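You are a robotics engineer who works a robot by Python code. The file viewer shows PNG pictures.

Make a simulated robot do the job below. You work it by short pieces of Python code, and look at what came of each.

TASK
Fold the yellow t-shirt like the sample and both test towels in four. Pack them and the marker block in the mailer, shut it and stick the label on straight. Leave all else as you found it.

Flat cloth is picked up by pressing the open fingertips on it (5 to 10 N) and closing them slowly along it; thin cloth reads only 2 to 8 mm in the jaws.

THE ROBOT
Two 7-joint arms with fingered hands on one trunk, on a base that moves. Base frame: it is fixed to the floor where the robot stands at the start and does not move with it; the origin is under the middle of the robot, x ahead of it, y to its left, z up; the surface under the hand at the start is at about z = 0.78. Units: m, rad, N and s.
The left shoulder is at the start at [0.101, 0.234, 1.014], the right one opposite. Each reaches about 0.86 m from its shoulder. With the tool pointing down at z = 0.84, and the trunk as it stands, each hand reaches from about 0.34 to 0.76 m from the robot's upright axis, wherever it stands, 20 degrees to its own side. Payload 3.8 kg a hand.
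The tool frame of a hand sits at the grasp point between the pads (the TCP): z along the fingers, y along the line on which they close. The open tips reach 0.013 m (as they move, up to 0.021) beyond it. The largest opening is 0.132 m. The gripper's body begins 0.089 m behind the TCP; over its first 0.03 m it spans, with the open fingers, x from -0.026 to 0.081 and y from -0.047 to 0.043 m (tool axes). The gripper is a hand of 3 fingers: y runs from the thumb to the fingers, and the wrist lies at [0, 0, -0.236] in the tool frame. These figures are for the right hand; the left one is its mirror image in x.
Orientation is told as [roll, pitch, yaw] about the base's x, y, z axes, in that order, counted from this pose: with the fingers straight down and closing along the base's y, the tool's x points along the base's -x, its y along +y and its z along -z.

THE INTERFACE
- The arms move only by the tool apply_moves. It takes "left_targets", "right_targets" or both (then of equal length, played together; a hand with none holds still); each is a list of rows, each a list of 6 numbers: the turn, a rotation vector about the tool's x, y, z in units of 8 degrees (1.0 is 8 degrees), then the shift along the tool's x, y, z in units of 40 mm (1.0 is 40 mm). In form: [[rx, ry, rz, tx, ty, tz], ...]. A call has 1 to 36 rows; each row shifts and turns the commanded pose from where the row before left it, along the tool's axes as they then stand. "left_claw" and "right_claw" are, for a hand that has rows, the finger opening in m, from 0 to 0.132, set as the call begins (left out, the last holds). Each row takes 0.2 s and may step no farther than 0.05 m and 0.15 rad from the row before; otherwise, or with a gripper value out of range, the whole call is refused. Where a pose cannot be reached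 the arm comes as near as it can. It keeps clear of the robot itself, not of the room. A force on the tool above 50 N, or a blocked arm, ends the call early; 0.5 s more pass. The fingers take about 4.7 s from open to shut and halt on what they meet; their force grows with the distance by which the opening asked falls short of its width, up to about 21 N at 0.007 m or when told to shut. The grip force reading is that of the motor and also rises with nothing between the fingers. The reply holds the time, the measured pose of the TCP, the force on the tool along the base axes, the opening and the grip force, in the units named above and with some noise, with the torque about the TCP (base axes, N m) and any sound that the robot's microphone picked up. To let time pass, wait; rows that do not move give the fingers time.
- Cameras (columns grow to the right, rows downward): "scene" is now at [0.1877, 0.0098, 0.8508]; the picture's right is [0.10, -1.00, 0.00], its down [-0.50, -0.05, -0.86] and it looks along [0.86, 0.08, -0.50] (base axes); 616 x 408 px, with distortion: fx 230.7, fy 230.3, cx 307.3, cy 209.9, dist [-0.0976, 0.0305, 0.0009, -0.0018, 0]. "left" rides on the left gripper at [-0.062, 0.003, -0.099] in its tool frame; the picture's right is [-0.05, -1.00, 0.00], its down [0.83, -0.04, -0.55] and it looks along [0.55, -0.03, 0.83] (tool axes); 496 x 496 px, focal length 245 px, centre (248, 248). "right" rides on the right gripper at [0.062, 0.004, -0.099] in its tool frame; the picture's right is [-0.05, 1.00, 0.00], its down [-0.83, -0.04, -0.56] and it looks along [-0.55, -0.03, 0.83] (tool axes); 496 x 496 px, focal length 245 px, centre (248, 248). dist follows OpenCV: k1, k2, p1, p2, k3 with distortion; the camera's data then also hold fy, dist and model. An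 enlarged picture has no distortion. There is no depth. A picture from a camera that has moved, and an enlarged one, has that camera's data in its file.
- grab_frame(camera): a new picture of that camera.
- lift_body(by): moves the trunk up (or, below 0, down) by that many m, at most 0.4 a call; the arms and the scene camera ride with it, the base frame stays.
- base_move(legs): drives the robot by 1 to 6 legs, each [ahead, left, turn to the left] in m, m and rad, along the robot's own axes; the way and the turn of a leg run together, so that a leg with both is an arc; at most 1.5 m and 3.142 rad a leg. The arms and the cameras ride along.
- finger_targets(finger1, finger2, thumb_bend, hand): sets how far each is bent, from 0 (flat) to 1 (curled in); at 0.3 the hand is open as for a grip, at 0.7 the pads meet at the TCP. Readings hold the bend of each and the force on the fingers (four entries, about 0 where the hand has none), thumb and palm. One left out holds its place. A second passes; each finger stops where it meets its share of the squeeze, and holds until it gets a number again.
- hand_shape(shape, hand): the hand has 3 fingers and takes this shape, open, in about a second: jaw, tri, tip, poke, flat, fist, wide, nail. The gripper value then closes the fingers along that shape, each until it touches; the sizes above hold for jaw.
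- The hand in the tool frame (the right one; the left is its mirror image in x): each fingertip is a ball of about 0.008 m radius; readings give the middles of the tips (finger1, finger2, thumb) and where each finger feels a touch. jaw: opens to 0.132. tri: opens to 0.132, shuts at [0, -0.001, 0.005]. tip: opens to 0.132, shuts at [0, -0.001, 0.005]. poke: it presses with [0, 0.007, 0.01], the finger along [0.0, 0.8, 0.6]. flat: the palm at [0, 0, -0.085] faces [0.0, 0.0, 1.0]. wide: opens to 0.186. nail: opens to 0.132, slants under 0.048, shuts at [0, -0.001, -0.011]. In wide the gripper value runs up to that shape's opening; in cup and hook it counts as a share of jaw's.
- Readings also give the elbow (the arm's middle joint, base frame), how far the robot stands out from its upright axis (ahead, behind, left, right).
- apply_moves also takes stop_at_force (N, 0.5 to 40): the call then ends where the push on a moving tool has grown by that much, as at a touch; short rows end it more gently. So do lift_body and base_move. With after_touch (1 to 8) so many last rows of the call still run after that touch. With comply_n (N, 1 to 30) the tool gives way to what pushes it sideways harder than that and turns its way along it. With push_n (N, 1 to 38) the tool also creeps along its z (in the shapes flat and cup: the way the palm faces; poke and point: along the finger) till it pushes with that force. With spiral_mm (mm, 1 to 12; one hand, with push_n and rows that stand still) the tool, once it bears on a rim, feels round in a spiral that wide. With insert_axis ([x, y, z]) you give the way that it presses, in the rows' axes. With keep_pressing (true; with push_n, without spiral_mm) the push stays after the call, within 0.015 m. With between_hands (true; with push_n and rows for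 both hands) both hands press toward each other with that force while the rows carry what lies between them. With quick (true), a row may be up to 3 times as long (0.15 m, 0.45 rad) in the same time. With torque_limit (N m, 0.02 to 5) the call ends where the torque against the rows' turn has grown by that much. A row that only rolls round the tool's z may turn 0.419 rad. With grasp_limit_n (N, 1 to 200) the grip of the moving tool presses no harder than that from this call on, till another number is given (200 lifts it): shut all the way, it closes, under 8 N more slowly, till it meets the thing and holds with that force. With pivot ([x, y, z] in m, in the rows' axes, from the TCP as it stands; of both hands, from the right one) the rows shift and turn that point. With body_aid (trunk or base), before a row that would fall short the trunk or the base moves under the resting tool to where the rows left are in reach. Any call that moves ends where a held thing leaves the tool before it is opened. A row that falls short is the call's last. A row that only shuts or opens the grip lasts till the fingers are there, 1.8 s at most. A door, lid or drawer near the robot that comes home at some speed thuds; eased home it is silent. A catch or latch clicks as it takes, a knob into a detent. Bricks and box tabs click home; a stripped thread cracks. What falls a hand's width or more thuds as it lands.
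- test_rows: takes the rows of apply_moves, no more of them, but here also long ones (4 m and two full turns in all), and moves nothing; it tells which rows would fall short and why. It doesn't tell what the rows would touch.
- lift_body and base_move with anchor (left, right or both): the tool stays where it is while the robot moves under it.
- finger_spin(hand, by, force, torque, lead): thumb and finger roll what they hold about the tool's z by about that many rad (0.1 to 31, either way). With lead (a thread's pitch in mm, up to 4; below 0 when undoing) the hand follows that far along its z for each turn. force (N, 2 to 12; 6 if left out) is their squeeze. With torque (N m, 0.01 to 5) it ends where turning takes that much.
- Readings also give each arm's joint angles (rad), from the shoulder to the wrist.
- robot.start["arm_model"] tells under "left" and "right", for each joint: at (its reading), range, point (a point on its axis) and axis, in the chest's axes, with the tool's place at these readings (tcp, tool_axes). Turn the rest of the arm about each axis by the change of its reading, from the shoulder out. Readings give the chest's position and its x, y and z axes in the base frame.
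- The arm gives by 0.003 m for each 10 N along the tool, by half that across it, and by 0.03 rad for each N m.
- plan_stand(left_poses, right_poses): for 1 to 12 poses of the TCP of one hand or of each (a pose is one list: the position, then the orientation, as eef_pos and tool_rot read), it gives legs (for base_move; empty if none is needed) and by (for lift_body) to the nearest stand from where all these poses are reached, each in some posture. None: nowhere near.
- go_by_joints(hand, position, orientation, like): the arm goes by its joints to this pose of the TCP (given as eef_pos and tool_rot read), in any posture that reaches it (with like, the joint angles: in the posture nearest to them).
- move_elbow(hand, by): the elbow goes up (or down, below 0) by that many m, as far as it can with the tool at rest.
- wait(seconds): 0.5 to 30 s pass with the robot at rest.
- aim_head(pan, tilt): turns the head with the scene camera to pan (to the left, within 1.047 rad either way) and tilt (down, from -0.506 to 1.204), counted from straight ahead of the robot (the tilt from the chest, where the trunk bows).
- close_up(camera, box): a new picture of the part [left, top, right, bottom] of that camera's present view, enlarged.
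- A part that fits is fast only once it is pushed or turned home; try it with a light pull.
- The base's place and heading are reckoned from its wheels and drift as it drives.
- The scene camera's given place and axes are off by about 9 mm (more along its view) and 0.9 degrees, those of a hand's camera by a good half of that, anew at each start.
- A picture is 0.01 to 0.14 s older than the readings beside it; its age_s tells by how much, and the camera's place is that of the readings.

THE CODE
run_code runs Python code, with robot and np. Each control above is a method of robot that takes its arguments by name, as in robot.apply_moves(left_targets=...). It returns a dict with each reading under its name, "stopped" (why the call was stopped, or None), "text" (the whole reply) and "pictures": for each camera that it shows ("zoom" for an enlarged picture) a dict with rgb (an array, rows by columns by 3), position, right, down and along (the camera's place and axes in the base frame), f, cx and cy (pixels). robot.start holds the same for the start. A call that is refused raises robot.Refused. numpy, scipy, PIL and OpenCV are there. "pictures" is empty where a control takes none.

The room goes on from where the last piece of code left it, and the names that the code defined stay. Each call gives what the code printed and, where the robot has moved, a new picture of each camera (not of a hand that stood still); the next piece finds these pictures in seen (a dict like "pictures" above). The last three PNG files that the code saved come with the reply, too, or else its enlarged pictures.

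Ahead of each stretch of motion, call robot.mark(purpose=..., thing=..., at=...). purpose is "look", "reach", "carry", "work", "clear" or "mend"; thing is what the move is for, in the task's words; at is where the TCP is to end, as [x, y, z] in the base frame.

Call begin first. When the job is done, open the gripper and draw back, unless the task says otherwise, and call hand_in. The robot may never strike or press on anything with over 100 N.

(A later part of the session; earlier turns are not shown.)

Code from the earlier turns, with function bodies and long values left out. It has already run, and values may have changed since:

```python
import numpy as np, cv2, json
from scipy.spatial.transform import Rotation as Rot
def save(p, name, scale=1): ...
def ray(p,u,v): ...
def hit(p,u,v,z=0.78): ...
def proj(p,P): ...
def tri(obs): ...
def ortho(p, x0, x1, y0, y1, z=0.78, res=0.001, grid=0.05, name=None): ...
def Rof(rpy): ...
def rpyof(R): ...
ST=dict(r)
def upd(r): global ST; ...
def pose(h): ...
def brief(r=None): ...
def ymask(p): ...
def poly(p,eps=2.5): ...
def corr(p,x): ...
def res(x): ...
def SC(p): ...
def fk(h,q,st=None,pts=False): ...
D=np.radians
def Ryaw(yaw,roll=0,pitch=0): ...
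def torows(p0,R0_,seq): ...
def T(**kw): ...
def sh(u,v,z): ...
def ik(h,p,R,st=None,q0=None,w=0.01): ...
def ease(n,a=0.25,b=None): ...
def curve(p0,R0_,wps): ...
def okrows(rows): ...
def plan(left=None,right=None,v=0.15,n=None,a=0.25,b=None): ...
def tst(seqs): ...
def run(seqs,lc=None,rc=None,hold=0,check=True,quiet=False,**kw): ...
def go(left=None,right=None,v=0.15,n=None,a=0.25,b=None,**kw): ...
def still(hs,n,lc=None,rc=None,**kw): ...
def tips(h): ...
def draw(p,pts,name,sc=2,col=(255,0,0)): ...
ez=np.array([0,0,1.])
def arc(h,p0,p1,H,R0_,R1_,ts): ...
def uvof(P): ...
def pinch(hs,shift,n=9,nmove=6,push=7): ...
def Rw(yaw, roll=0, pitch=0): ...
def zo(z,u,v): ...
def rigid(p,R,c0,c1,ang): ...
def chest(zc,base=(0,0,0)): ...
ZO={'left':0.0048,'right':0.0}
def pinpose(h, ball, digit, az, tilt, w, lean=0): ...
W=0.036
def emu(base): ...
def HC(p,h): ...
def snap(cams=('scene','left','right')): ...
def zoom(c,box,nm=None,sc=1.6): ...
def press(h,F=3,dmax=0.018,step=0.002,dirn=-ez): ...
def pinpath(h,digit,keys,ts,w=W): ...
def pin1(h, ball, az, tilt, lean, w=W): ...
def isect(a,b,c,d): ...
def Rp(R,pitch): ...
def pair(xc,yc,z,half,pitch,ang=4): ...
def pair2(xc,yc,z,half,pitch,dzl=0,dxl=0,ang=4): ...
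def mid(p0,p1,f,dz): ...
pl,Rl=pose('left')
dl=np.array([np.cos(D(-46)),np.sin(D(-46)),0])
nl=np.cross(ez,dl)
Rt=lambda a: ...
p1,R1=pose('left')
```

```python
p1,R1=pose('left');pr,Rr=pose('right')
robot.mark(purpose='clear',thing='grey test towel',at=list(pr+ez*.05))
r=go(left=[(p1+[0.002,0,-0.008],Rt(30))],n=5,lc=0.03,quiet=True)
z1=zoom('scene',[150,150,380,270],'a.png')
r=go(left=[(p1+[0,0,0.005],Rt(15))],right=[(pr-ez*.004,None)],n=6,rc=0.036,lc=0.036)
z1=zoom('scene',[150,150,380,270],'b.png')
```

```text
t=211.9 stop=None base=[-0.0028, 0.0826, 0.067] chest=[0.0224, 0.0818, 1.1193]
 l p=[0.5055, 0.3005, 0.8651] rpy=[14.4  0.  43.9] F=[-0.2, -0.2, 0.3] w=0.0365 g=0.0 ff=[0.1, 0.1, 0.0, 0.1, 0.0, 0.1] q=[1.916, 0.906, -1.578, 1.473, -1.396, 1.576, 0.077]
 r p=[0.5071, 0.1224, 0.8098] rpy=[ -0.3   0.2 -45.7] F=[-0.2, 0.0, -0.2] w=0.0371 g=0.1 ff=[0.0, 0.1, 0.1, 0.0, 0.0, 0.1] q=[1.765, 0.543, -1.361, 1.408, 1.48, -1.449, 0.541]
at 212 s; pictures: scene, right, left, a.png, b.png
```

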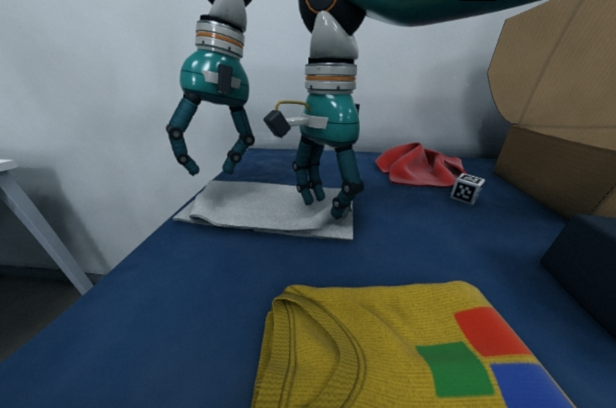

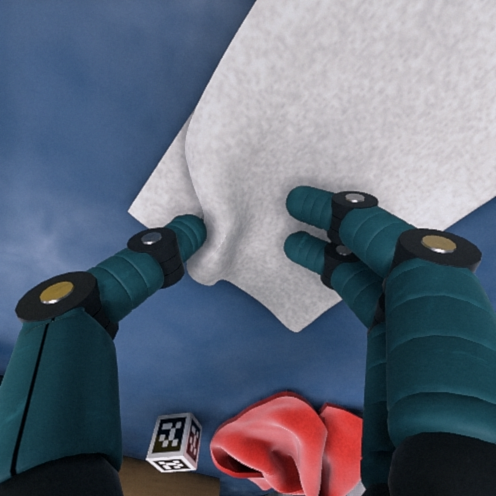

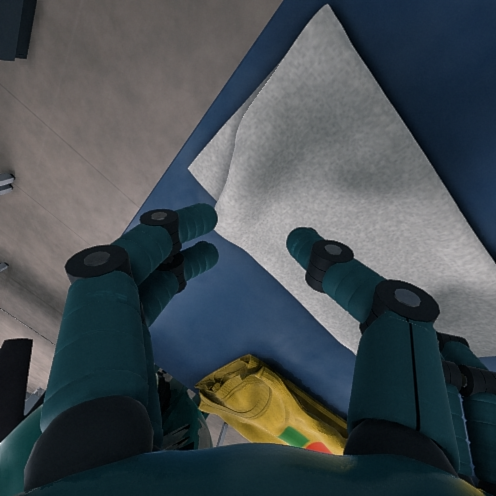

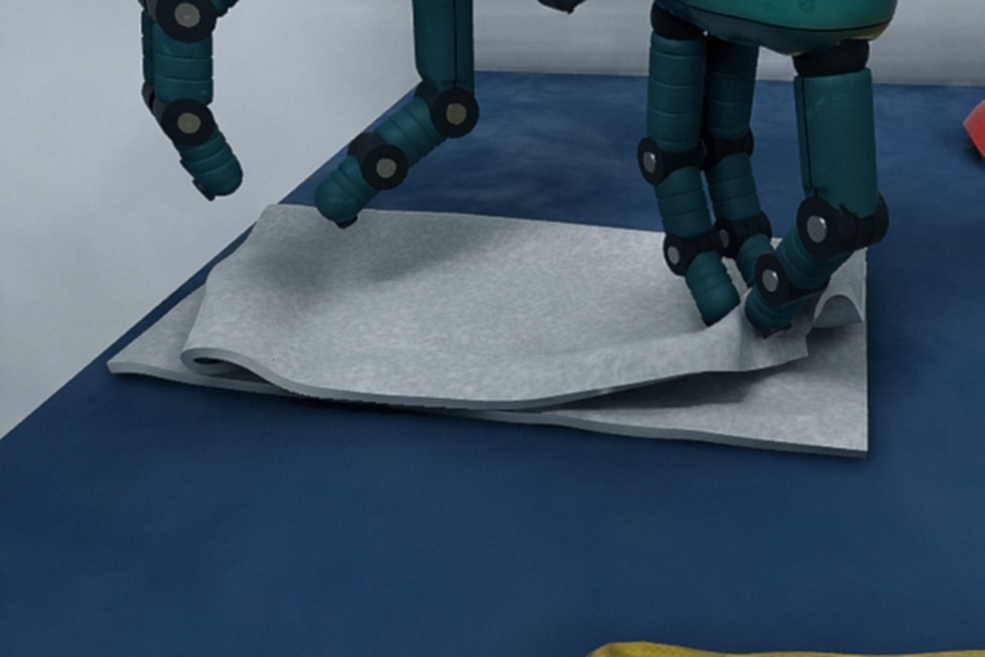

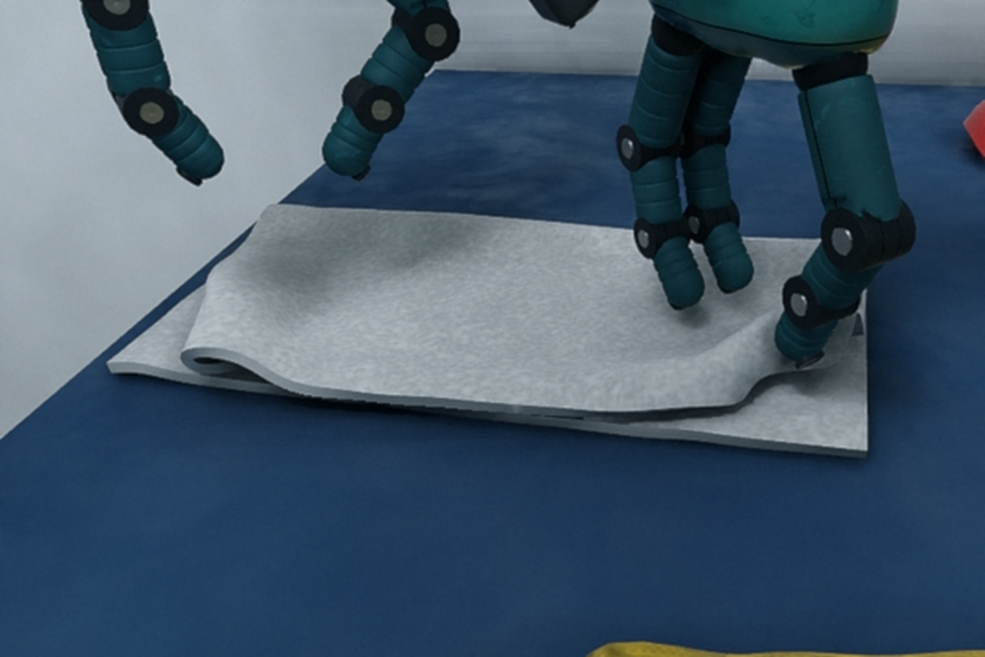

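```python
P18=snap();print('ear fold',[hit(P18['left'],u,v,0.80) for u,v in[(219,228),(226,185),(238,130),(275,68)]],'BL',hit(P18['left'],188,168,0.79),'far corner',hit(P18['left'],328,5,0.797))
th=tips('right')[2];print(th,hit(P18['right'],128,211,0.786))
dr=np.array([np.cos(D(44)),np.sin(D(44)),0])
robot.mark(purpose='work',thing='grey test towel, smooth the right corner',at=list(th-dr*.025))
r=go(right=[pinpose('right',(*(th+dr*.002)[:2],.7975),'thumb',44,8,W),pinpose('right',(*(th-dr*.01)[:2],.7965),'thumb',44,10,W),pinpose('right',(*(th-dr*.022)[:2],.7965),'thumb',44,10,W)],n=6)
z1=zoom('scene',[150,150,380,270],'b.png')
```

```text
ear fold [array([0.4537, 0.3073, 0.8   ]), array([0.4836, 0.3282, 0.8   ]), array([0.5151, 0.3478, 0.8   ]), array([0.5518, 0.3559, 0.8   ])] BL [0.4641 0.3561 0.79  ] far corner [0.5852 0.3575 0.797 ]
[0.4875 0.1033 0.8053] [0.4569 0.079  0.786 ]
t=213.5 stop=None base=[-0.0028, 0.0826, 0.067] chest=[0.0226, 0.0818, 1.1191]
 l p=[0.5055, 0.3007, 0.8658] rpy=[14.5  0.1 44. ] F=[-0.1, -0.3, 0.2] w=0.0365 g=0.1 ff=[0.0, 0.1, 0.0, 0.1, 0.1, 0.0] q=[1.918, 0.906, -1.578, 1.471, -1.395, 1.58, 0.077]
 r p=[0.4906, 0.1065, 0.8047] rpy=[  9.9  -0.1 -46.1] F=[-0.5, 0.1, -0.4] w=0.0371 g=0.0 ff=[0.0, 0.1, 0.0, 0.0, 0.0, 0.0] q=[1.709, 0.705, -1.379, 1.721, 1.319, -1.295, 0.719]
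at 213 s; pictures: scene, right, b.png
```

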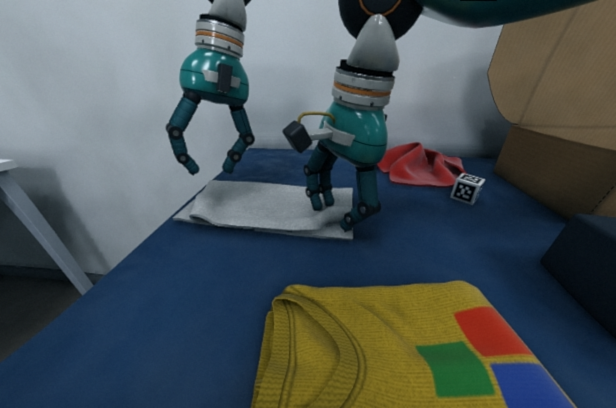

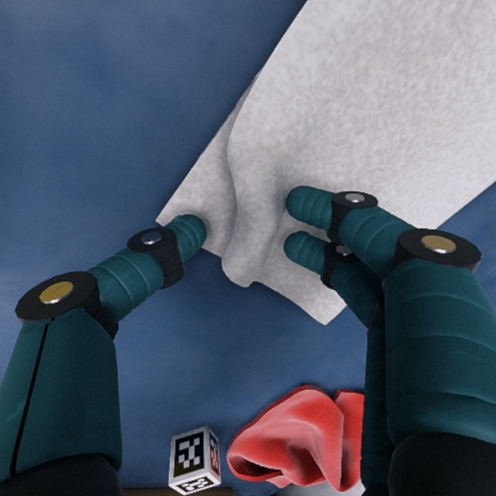

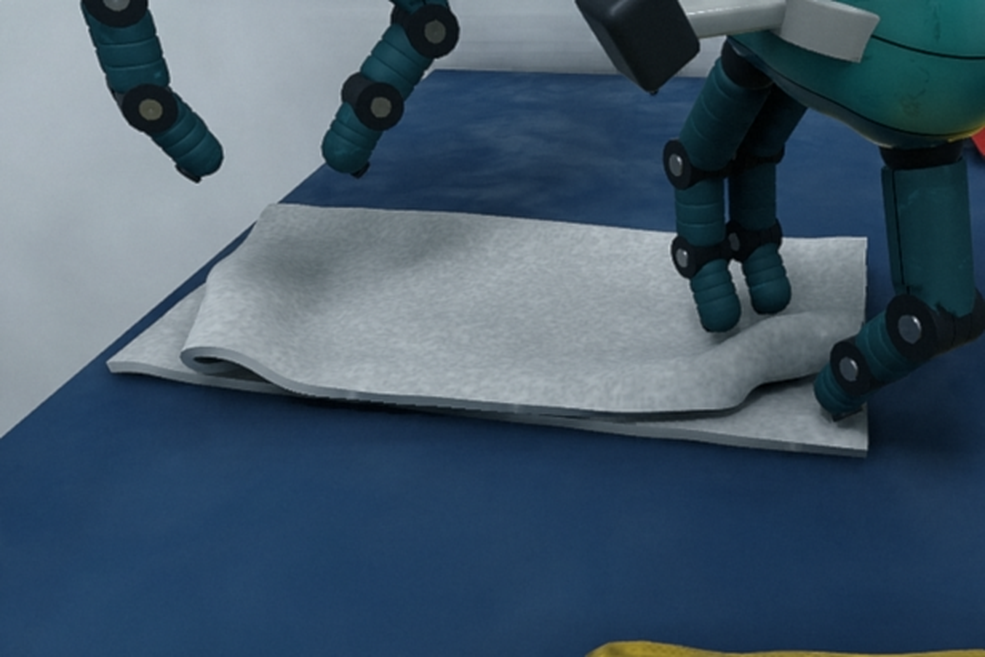

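```python
robot.mark(purpose='mend',thing='grey test towel, tucked right corner',at=[0.508,0.124,0.797])
th=tips('right')[2].copy();th[2]=0.7905
r=go(right=[pinpose('right',th,'thumb',44,10,W)],n=2)
def spread(h,digit,ball,az,w0,w1,dz0,dz1,n=None,hold=0):
    n=n or int(np.ceil(abs(w1-w0)/0.028/0.2));sq=[]
    for i in range(1,n+1):
        w=w0+(w1-w0)*i/n;dz=dz0+(dz1-dz0)*i/n
        sq.append(pinpose(h,ball,digit,az,np.degrees(np.arcsin(dz/(w+.017))),w))
    return run({h:sq},hold=hold,check=False,**{h[0]+'c':w1})
r=spread('right','thumb',th,44,0.037,0.085,0.0095,0.0055)
print(tips('right'))
z1=zoom('scene',[230,150,390,260],'b.png')
```

```text
t=214.2 stop=None base=[-0.0028, 0.0826, 0.067] chest=[0.0225, 0.0817, 1.1191]
 l p=[0.5055, 0.3005, 0.8659] rpy=[14.5  0.1 44. ] F=[-0.2, -0.5, 0.3] w=0.0365 g=0.1 ff=[0.1, 0.0, 0.1, 0.0, 0.0, 0.0] q=[1.918, 0.906, -1.578, 1.471, -1.395, 1.58, 0.077]
 r p=[0.4905, 0.1063, 0.7999] rpy=[  9.8   0.  -46. ] F=[-0.4, -0.1, 0.1] w=0.0371 g=0.1 ff=[0.0, 0.1, 0.1, 0.0, 0.1, 0.0] q=[1.702, 0.702, -1.384, 1.716, 1.312, -1.29, 0.717]
t=216.5 stop=None base=[-0.0028, 0.0826, 0.067] chest=[0.0226, 0.0818, 1.1191]
 l p=[0.5055, 0.3006, 0.8658] rpy=[14.5  0.1 44. ] F=[-0.3, -0.5, 0.3] w=0.0365 g=0.1 ff=[0.0, 0.0, 0.0, 0.0, 0.2, 0.0] q=[1.918, 0.906, -1.578, 1.471, -1.395, 1.58, 0.077]
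 r p=[0.5077, 0.1241, 0.7975] rpy=[  3.3   0.3 -46.1] F=[-0.1, 0.2, 0.2] w=0.0587 g=1.1 ff=[0.0, 0.0, 0.0, 0.0, 0.0, 0.0] q=[1.74, 0.571, -1.379, 1.471, 1.428, -1.372, 0.585]
[[0.5254 0.1579 0.7954]
 [0.5419 0.1407 0.7942]
 [0.4792 0.0968 0.7915]]
at 216 s; pictures: scene, right, b.png
```

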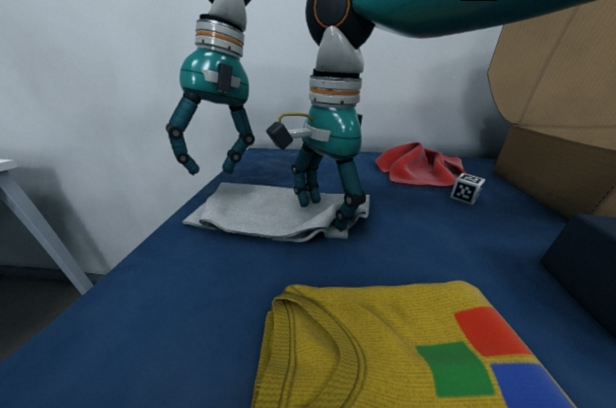

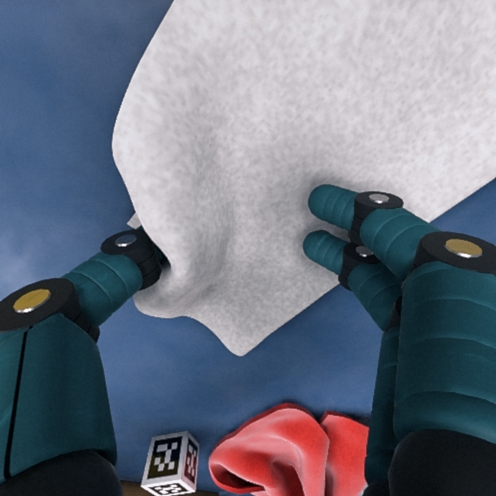

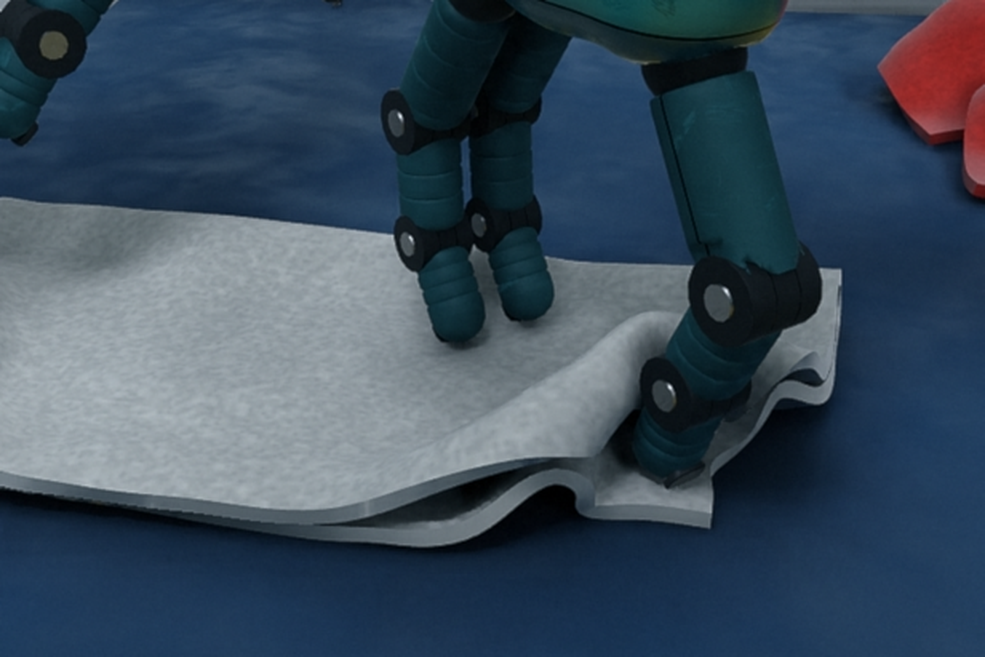

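```python
print(r['text'])
r2=upd(robot.grab_frame(camera='right'));brief(r2);print(ST['right_fingertips'],ST['right_bend'],ST['right_shape'])
```

```text
clock: 216.5
left_eef_pos: [0.5055, 0.3006, 0.8658]
left_tool_rot: [0.253, 0.002, 0.768]
left_force: [-0.3, -0.5, 0.3]
left_ft_torque: [0.07, -0.07, -0.03]
left_width: 0.0365
left_gripper_force: 0.1
left_shape: jaw
left_bend: [0.59, 0.59, 0.59]
left_finger forces: [0.0, 0.0, 0.0, 0.0, 0.2, 0.0]
left_fingertips: [[-0.012, 0.0258, 0.0048], [0.0117, 0.0265, 0.0046], [0.0, -0.0272, 0.0041]]
left_joint angles: [1.918, 0.906, -1.578, 1.471, -1.395, 1.58, 0.077]
left_elbow: [0.34, 0.464, 1.1618]
right_eef_pos: [0.5077, 0.1241, 0.7975]
right_tool_rot: [0.058, 0.005, -0.804]
right_force: [-0.1, 0.2, 0.2]
right_ft_torque: [-0.05, -0.04, 0.0]
right_width: 0.0587
right_gripper_force: 1.1
right_shape: jaw
right_bend: [0.53, 0.53, 0.51]
right_finger forces: [0.0, 0.0, 0.0, 0.0, 0.0, 0.0]
right_fingertips: [[0.0121, 0.036, 0.0043], [-0.0118, 0.0359, 0.0053], [0.0001, -0.0398, 0.0037]]
right_joint angles: [1.74, 0.571, -1.379, 1.471, 1.428, -1.372, 0.585]
right_elbow: [0.4051, -0.166, 1.0812]
right joints allow a turn about the tool's z of: [2.443, -3.491]
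trunk travel left (down, up): [-0.417, 0.064]
robot x, y, heading: [-0.0028, 0.0826, 0.067]
stands out: [0.62, 0.28, 0.44, 0.34]
chest position: [0.0226, 0.0818, 1.1191]
chest axes: [[0.929, 0.0649, -0.3643], [-0.0698, 0.9976, -0.0001], [0.3635, 0.0255, 0.9313]]
head pan, tilt: [0.122, 0.548]
stops so far: 1
Traceback (most recent call last):
  File "code88", line 2, in <module>
    r2=upd(robot.grab_frame(camera='right'));brief(r2);print(ST['right_fingertips'],ST['right_bend'],ST['right_shape'])
                                             ~~~~~^^^^
  File "code6", line 14, in brief
    s='t=%.1f stop=%s base=%s chest=%s'%(r['clock'],r.get('stopped'),r['robot x, y, heading'],r['chest position'])
                                         ~^^^^^^^^^
KeyError: 'clock'
at 216 s; pictures: none, as the robot has not moved
```

```python
r=upd(robot.wait(seconds=0.5));brief(r);print(ST['right_fingertips'],ST['right_bend'])
z1=zoom('scene',[230,150,390,260],'b.png')
```

```text
t=217.0 stop=None base=[-0.0028, 0.0826, 0.067] chest=[0.0225, 0.0817, 1.1191]
 l p=[0.5055, 0.3006, 0.8659] rpy=[14.5  0.1 44. ] F=[-0.2, -0.5, 0.4] w=0.0365 g=0.1 ff=[0.1, 0.1, 0.0, 0.0, 0.0, 0.0] q=[1.918, 0.906, -1.578, 1.471, -1.395, 1.58, 0.077]
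 r p=[0.5078, 0.1241, 0.7976] rpy=[  3.4   0.2 -46.1] F=[-0.3, 0.2, 0.2] w=0.0573 g=0.5 ff=[0.0, 0.0, 0.0, 0.1, 0.1, 0.0] q=[1.74, 0.572, -1.379, 1.473, 1.426, -1.372, 0.586]
[[0.0122, 0.0354, 0.0047], [-0.0121, 0.0341, 0.0046], [0.0001, -0.0398, 0.0037]] [0.53, 0.54, 0.51]
at 217 s; pictures: scene, b.png
```

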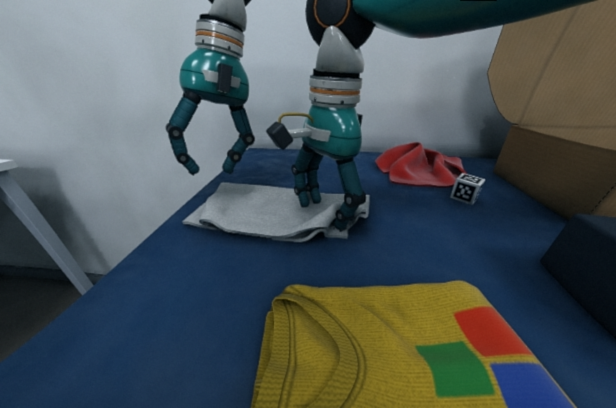

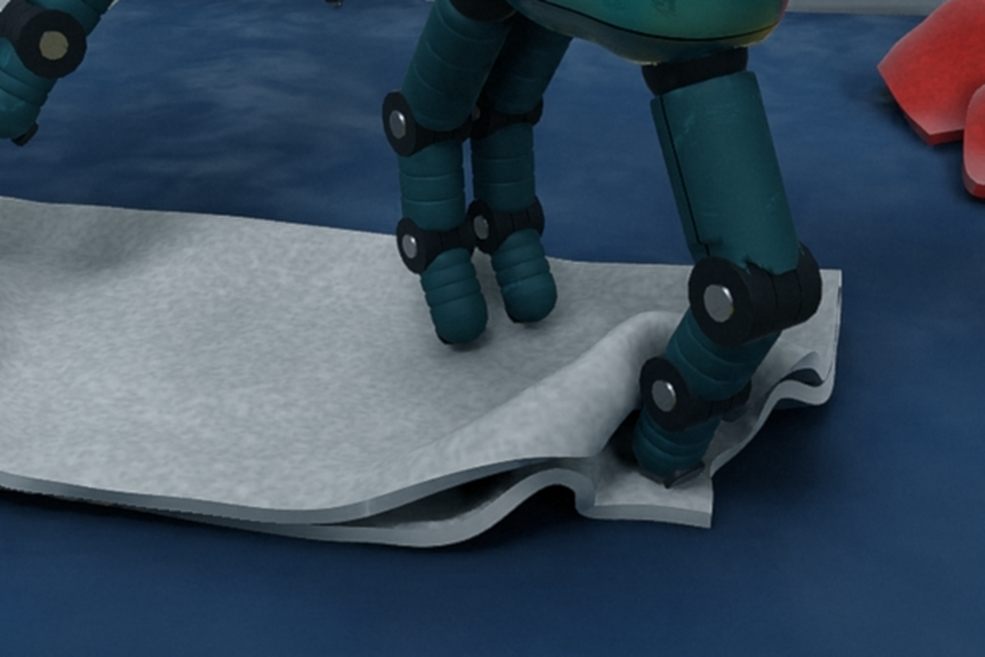

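```python
S=snap(['scene'])['scene']
fl=hit(S,219,182,0.795);fr=hit(S,370,195,0.795);print(fl,fr,hit(S,184,222,0.786))
robot.mark(purpose='mend',thing='grey test towel, lift it by the fold',at=[0.55,0.12,0.80])
pr,Rr=pose('right')
r=go(left=[((0.53,0.285,0.86),Ryaw(70)),((0.553,0.272,0.835),Ryaw(88))],right=[(pr+[-.004,-.004,.035],Ryaw(-40)),((0.525,0.115,0.855),Ryaw(25)),((0.548,0.118,0.832),Ryaw(88))],n=20,lc=0.04,rc=0.04)
P19=snap()
for h,nm in(('left','a.png'),('right','b.png')):
    t=tips(h);t2=t.copy();t2[:,2]=0.791+ZO[h];draw(P19[h],t2,nm)
```

```text
[0.5804 0.3395 0.795 ] [0.5748 0.0505 0.795 ] [0.4517 0.3301 0.786 ]
t=217.8 stop=stopped in row 3 (right hand): the held thing left the tool; the commanded pose is now the measured one base=[-0.0028, 0.0825, 0.067] chest=[0.0225, 0.0818, 1.1191]
 l p=[0.507, 0.2992, 0.865] rpy=[13.  -0.2 46.7] F=[-0.1, -0.2, 0.4] w=0.04 g=0.1 ff=[0.0, 0.1, 0.0, 0.0, 0.0, 0.0] q=[1.913, 0.918, -1.571, 1.48, -1.396, 1.557, 0.122]
 r p=[0.5043, 0.1188, 0.8332] rpy=[  0.2  -0.2 -37.2] F=[-0.1, -0.3, -0.5] w=0.0367 g=0.0 ff=[0.0, 0.0, 0.0, 0.0, 0.1, 0.0] q=[1.798, 0.579, -1.351, 1.466, 1.503, -1.47, 0.421]
at 218 s; pictures: scene, right, left, a.png, b.png
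```

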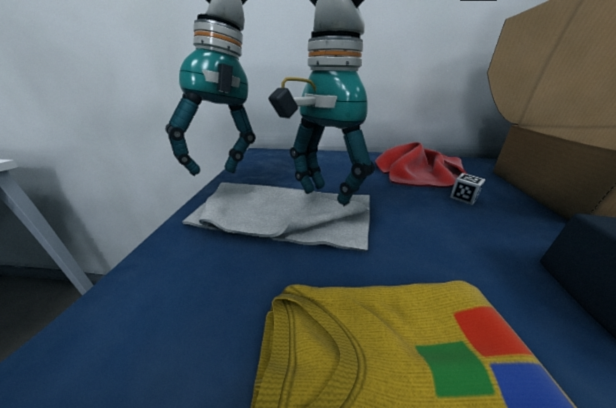

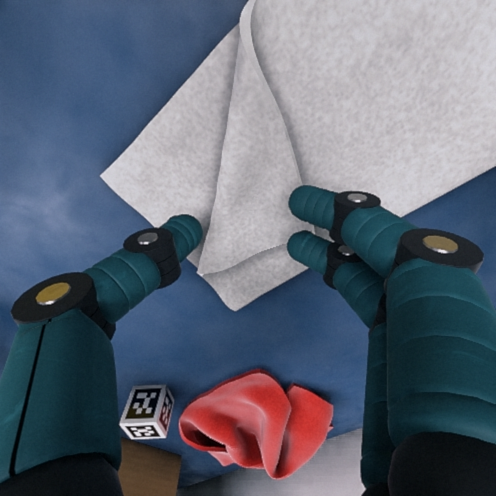

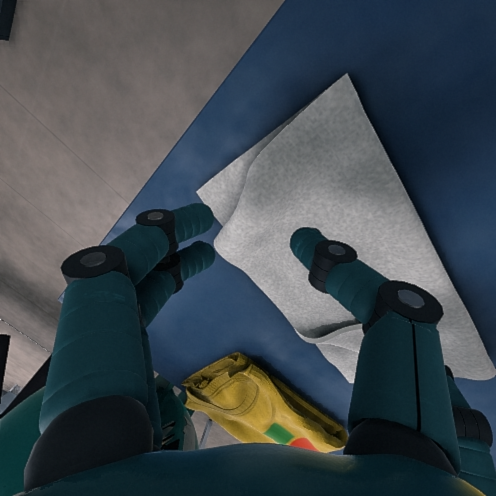

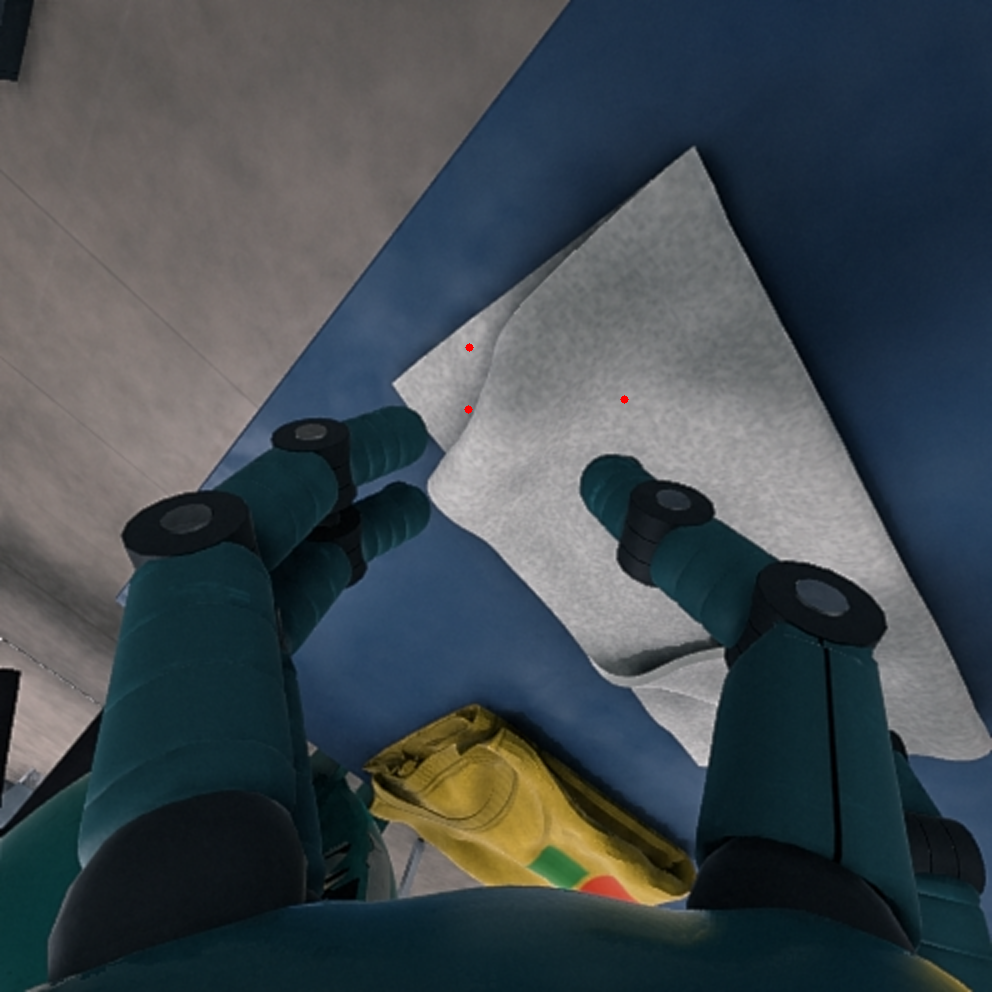

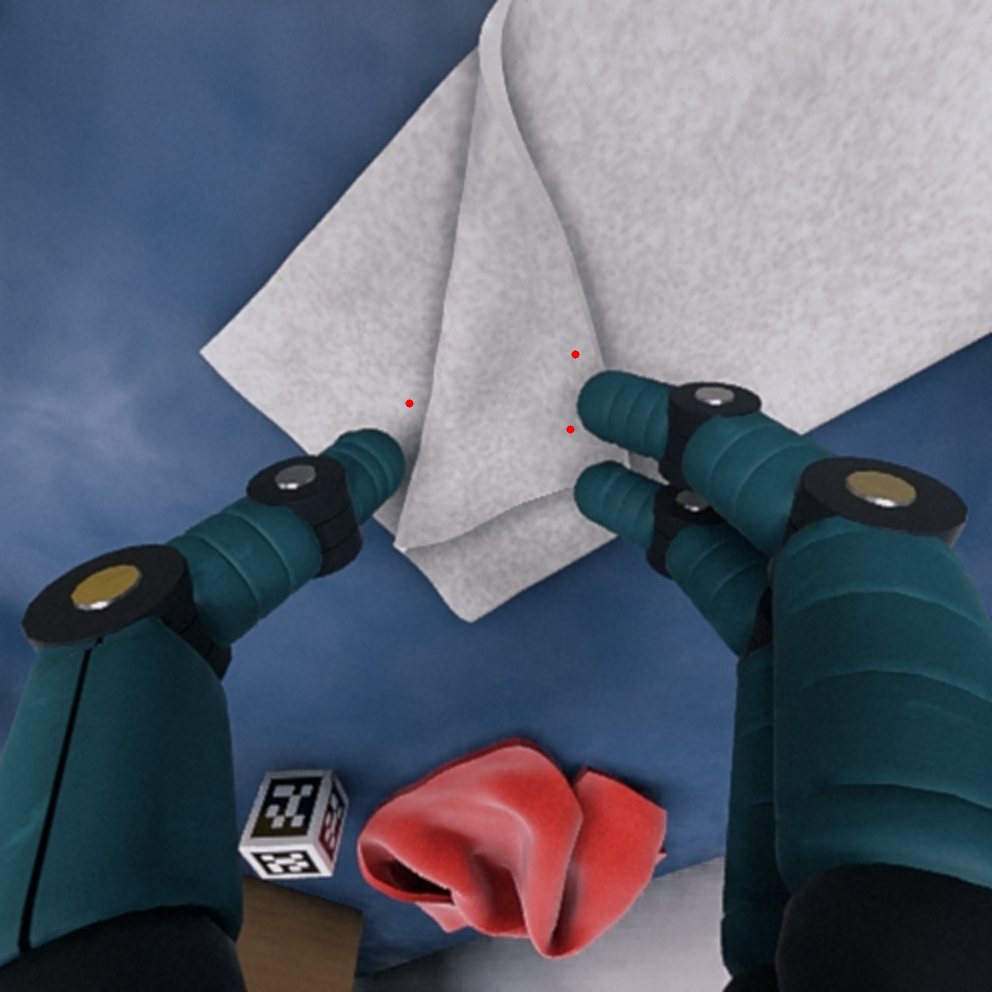

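```python
Rc=P19['right'];a1=hit(Rc,245,15,0.798);a2=hit(Rc,203,274,0.798);tp=hit(Rc,316,234,0.797);lc_=hit(Rc,100,176,0.786);print(a1,a2,tp,lc_,hit(Rc,236,311,0.793))
d=(lc_-tp)*[1,1,0];L_=np.linalg.norm(d);d/=L_;az=np.degrees(np.arctan2(d[1],d[0]));print(L_,az)
s0=tp+d*0.012
robot.mark(purpose='mend',thing='grey test towel, turned-back corner',at=list(lc_+ez*.02))
r=go(right=[pinpose('right',(*s0[:2],.815),'fingers',az,12,.037),pinpose('right',(*s0[:2],.8035),'fingers',az,14,.037),pinpose('right',(*(s0+d*.03)[:2],.803),'fingers',az,14,.037),pinpose('right',(*(s0+d*.06)[:2],.803),'fingers',az,14,.037)],n=11,b=.15)
z1=zoom('scene',[230,160,410,280],'b.png')
```

```text
[0.4408 0.1725 0.798 ] [0.5261 0.0597 0.798 ] [0.5506 0.1398 0.797 ] [0.4372 0.0594 0.786 ] [0.5748 0.0481 0.793 ]
0.13902965628366826 -144.66512971055064
t=220.8 stop=None base=[-0.0028, 0.0826, 0.067] chest=[0.0226, 0.0818, 1.119]
 l p=[0.5071, 0.2993, 0.8649] rpy=[13.  -0.2 46.7] F=[-0.2, -0.4, 0.3] w=0.04 g=0.1 ff=[0.0, 0.1, 0.1, 0.0, 0.0, 0.0] q=[1.913, 0.918, -1.571, 1.482, -1.396, 1.557, 0.122]
 r p=[0.4723, 0.0838, 0.8141] rpy=[-13.9  -0.2 -54.6] F=[-0.2, 0.1, -0.1] w=0.0393 g=0.0 ff=[0.1, 0.1, 0.0, 0.0, 0.0, 0.1] q=[1.77, 0.548, -1.375, 1.379, 1.632, -1.625, 0.658]
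at 221 s; pictures: scene, right, b.png
```

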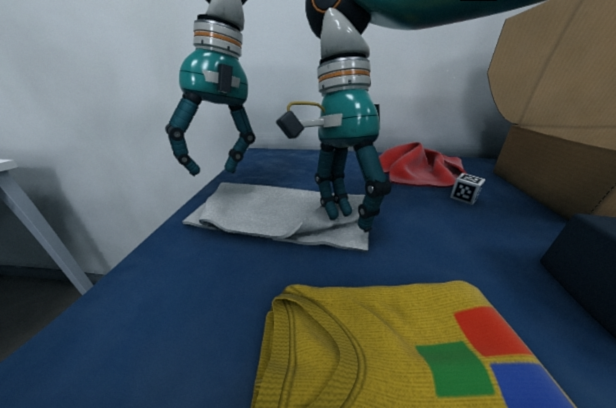

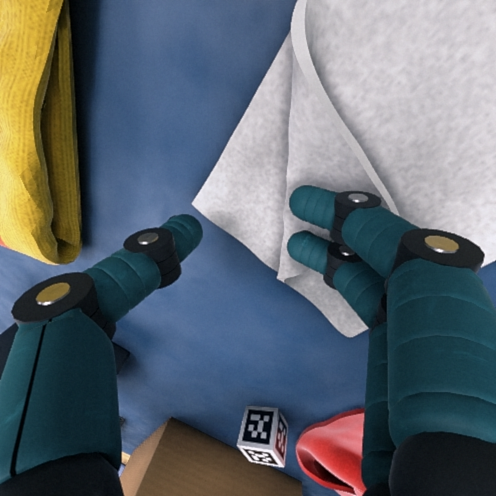

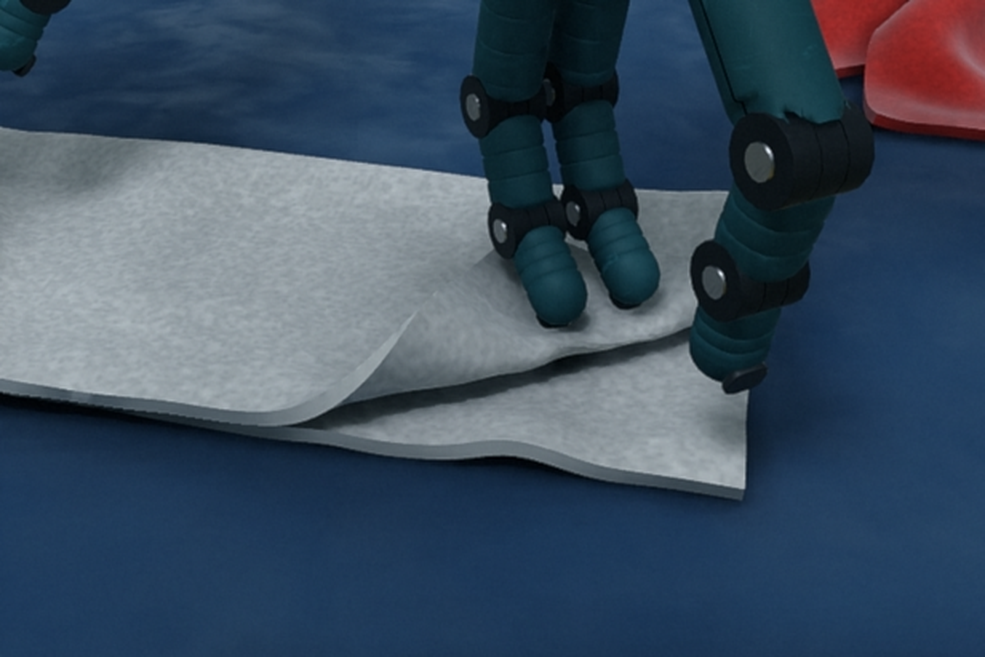

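```python
robot.mark(purpose='mend',thing='grey test towel, turned-back corner',at=list(lc_+ez*.02))
r=go(left=[((0.535,0.282,0.845),Ryaw(72)),((0.546,0.272,0.815),Ryaw(89)),((0.546,0.272,0.807),Ryaw(89))],right=[pinpose('right',(*(s0+d*.04)[:2],.815),'fingers',az,14,.04),pinpose('right',(*(s0+d*.004)[:2],.814),'fingers',az,14,.04),pinpose('right',(*s0[:2],.803),'fingers',az,14,.04)],n=9)
press('left',4);press('right',0.8,dmax=0.012,step=0.0015);print(tips('right'))
z1=zoom('scene',[230,160,410,280],'b.png')
```

```text
t=223.0 stop=None base=[-0.0028, 0.0826, 0.067] chest=[0.0226, 0.0817, 1.119]
 l p=[0.5458, 0.2714, 0.8074] rpy=[ 0.2  0.1 88.7] F=[-0.1, -0.1, 0.6] w=0.04 g=0.1 ff=[0.0, 0.0, 0.0, 0.0, 0.0, 0.1] q=[1.805, 0.895, -1.555, 1.449, -1.496, 1.276, 0.841]
 r p=[0.5193, 0.1178, 0.8146] rpy=[-14.1   0.2 -54.7] F=[-0.2, 0.0, -0.2] w=0.0393 g=0.1 ff=[0.0, 0.0, 0.0, 0.1, 0.0, 0.0] q=[1.813, 0.365, -1.363, 0.99, 1.625, -1.655, 0.457]
t=224.5 stop=stopped in row 5 (left hand): the force on the tool changed by as much as was asked; the commanded pose now lies on the row's line, as far along as the tool got base=[-0.0028, 0.0826, 0.067] chest=[0.0223, 0.0817, 1.119]
 l p=[0.5461, 0.2714, 0.8039] rpy=[ 0.2  0.2 88.7] F=[0.4, 0.1, 2.8] w=0.0393 g=0.1 ff=[0.1, 0.0, 0.0, 0.0, 0.0, 0.0] q=[1.798, 0.89, -1.555, 1.442, -1.501, 1.272, 0.838]
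 r p=[0.5189, 0.1178, 0.8145] rpy=[-14.    0.2 -54.7] F=[-0.4, -0.1, -0.3] w=0.0393 g=0.1 ff=[0.0, 0.0, 0.2, 0.1, 0.0, 0.0] q=[1.813, 0.365, -1.363, 0.991, 1.623, -1.655, 0.459]
t=226.6 stop=stopped in row 8 (right hand): the force on the tool changed by as much as was asked; the commanded pose now lies on the row's line, as far along as the tool got base=[-0.0028, 0.0826, 0.067] chest=[0.0224, 0.0817, 1.119]
 l p=[0.5462, 0.2712, 0.8046] rpy=[ 0.2  0.2 88.7] F=[0.3, 0.0, 1.9] w=0.0385 g=0.1 ff=[0.1, 0.1, 0.0, 0.0, 0.0, 0.0] q=[1.799, 0.89, -1.555, 1.443, -1.499, 1.272, 0.838]
 r p=[0.5192, 0.1182, 0.8056] rpy=[-14.    0.2 -54.7] F=[-0.1, 0.0, 0.5] w=0.04 g=0.0 ff=[0.1, 0.0, 0.0, 0.0, 0.0, 0.0] q=[1.801, 0.354, -1.365, 0.976, 1.613, -1.642, 0.452]
[[0.5332 0.1429 0.7934]
 [0.5476 0.1239 0.793 ]
 [0.4954 0.1017 0.8083]]
at 227 s; pictures: scene, right, left, b.png
```

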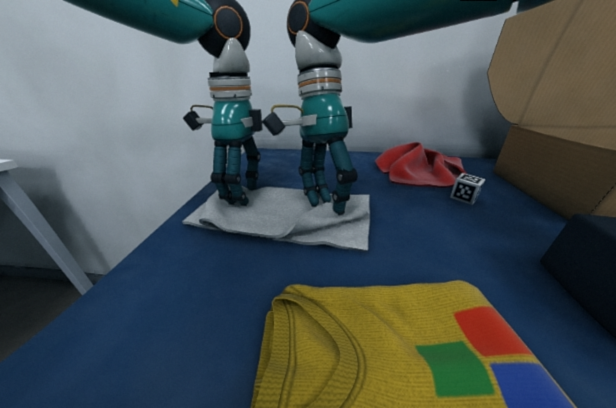

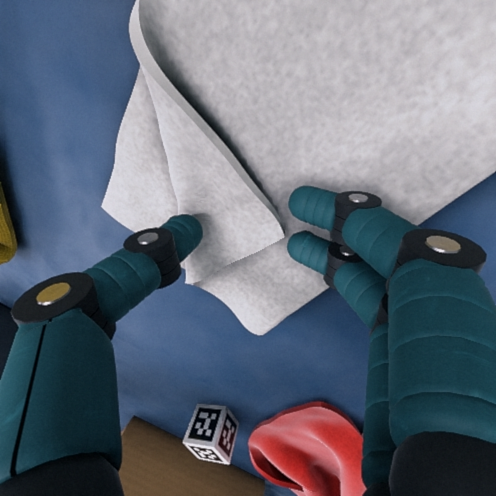

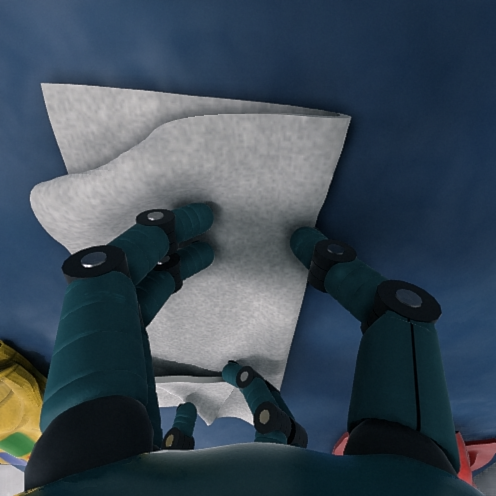

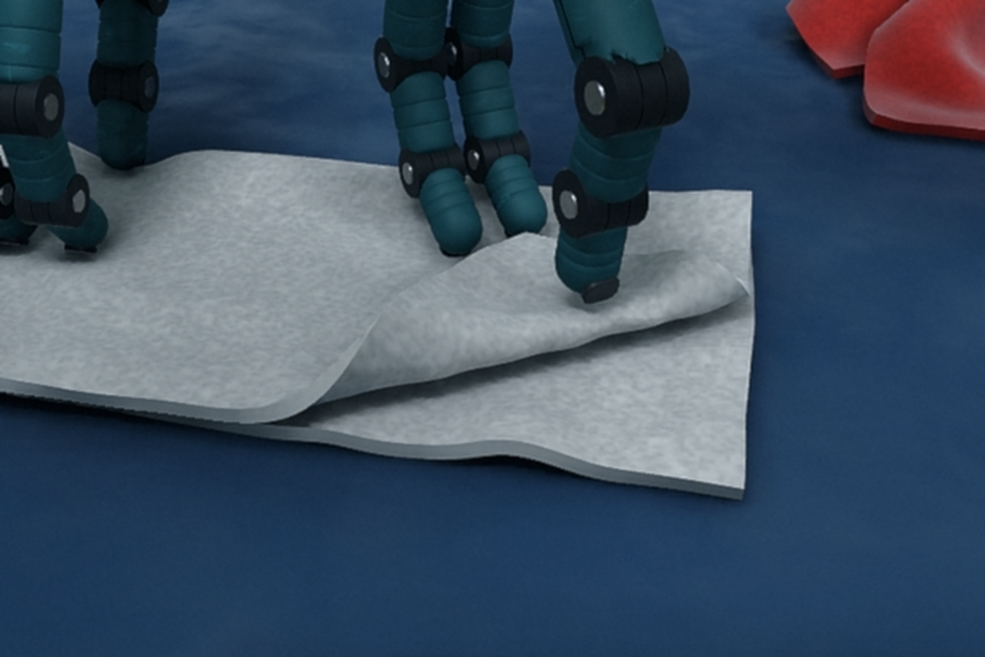

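```python
s1=s0+np.cross(ez,d)*0.008
r=go(right=[pinpose('right',(*s1[:2],.7968),'fingers',az,22,.04),pinpose('right',(*(s1+d*.03)[:2],.7968),'fingers',az,24,.04),pinpose('right',(*(s1+d*.065)[:2],.797),'fingers',az,24,.04)],n=8,b=.15)
z1=zoom('scene',[230,160,410,280],'b.png')
```

```text
t=228.5 stop=None base=[-0.0028, 0.0826, 0.067] chest=[0.0225, 0.0817, 1.119]
 l p=[0.5461, 0.2712, 0.8045] rpy=[ 0.2  0.2 88.7] F=[0.1, -0.3, 1.4] w=0.0407 g=0.1 ff=[0.0, 0.0, 0.1, 0.0, 0.0, 0.1] q=[1.799, 0.892, -1.555, 1.443, -1.499, 1.272, 0.838]
 r p=[0.4733, 0.0741, 0.813] rpy=[-24.   -0.1 -54.8] F=[-0.2, 0.2, -0.3] w=0.0398 g=0.0 ff=[0.1, 0.0, 0.0, 0.1, 0.0, 0.0] q=[1.754, 0.443, -1.346, 1.143, 1.674, -1.794, 0.538]
at 229 s; pictures: scene, right, b.png
```

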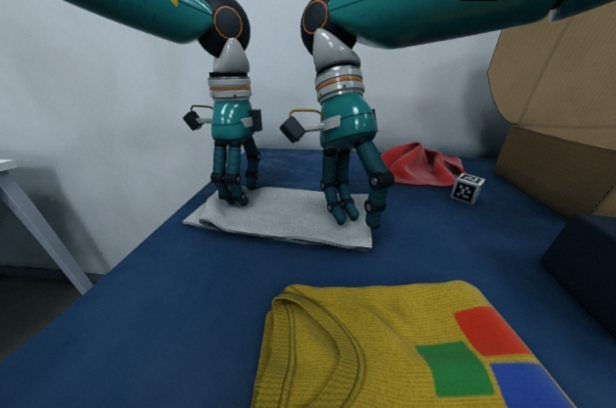

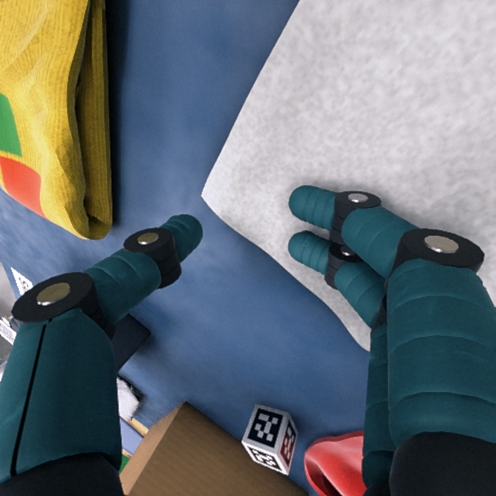

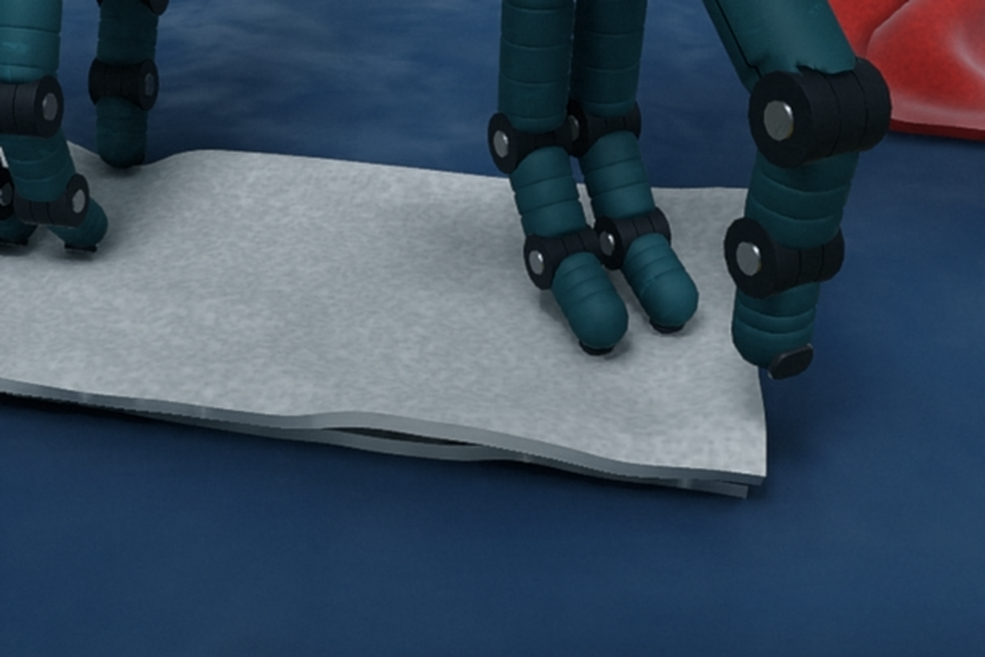

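```python
S=snap(['scene'])['scene'];print(hit(*zo(z1,700,188),0.793),hit(*zo(z1,400,170),0.793))
robot.mark(purpose='mend',thing='grey test towel, lift it by the fold',at=[0.548,0.12,0.80])
pr,Rr=pose('right')
r=go(right=[(pr+[.004,.004,.022],Rw(-35)),((0.52,0.10,0.84),Ryaw(30)),((0.546,0.116,0.822),Ryaw(85)),((0.546,0.116,0.812),Ryaw(89))],n=21)
P20=snap();t=tips('right');t2=t.copy();t2[:,2]=0.789;draw(P20['right'],t2,'b.png')
```

```text
[0.5791 0.0683 0.793 ] [0.5748 0.1689 0.793 ]
t=233.4 stop=None base=[-0.0028, 0.0826, 0.067] chest=[0.0224, 0.0817, 1.119]
 l p=[0.5462, 0.2712, 0.8045] rpy=[ 0.2  0.2 88.7] F=[0.0, -0.4, 1.9] w=0.0407 g=0.0 ff=[0.0, 0.0, 0.0, 0.0, 0.0, 0.1] q=[1.799, 0.892, -1.555, 1.443, -1.499, 1.272, 0.838]
 r p=[0.5453, 0.1164, 0.8119] rpy=[ 0.3  0.  89.1] F=[-0.3, 0.1, -0.3] w=0.0398 g=0.1 ff=[0.0, 0.0, 0.1, 0.0, 0.0, 0.0] q=[1.77, 0.511, -1.34, 1.241, 1.489, -1.454, -1.95]
at 233 s; pictures: scene, right, b.png
```

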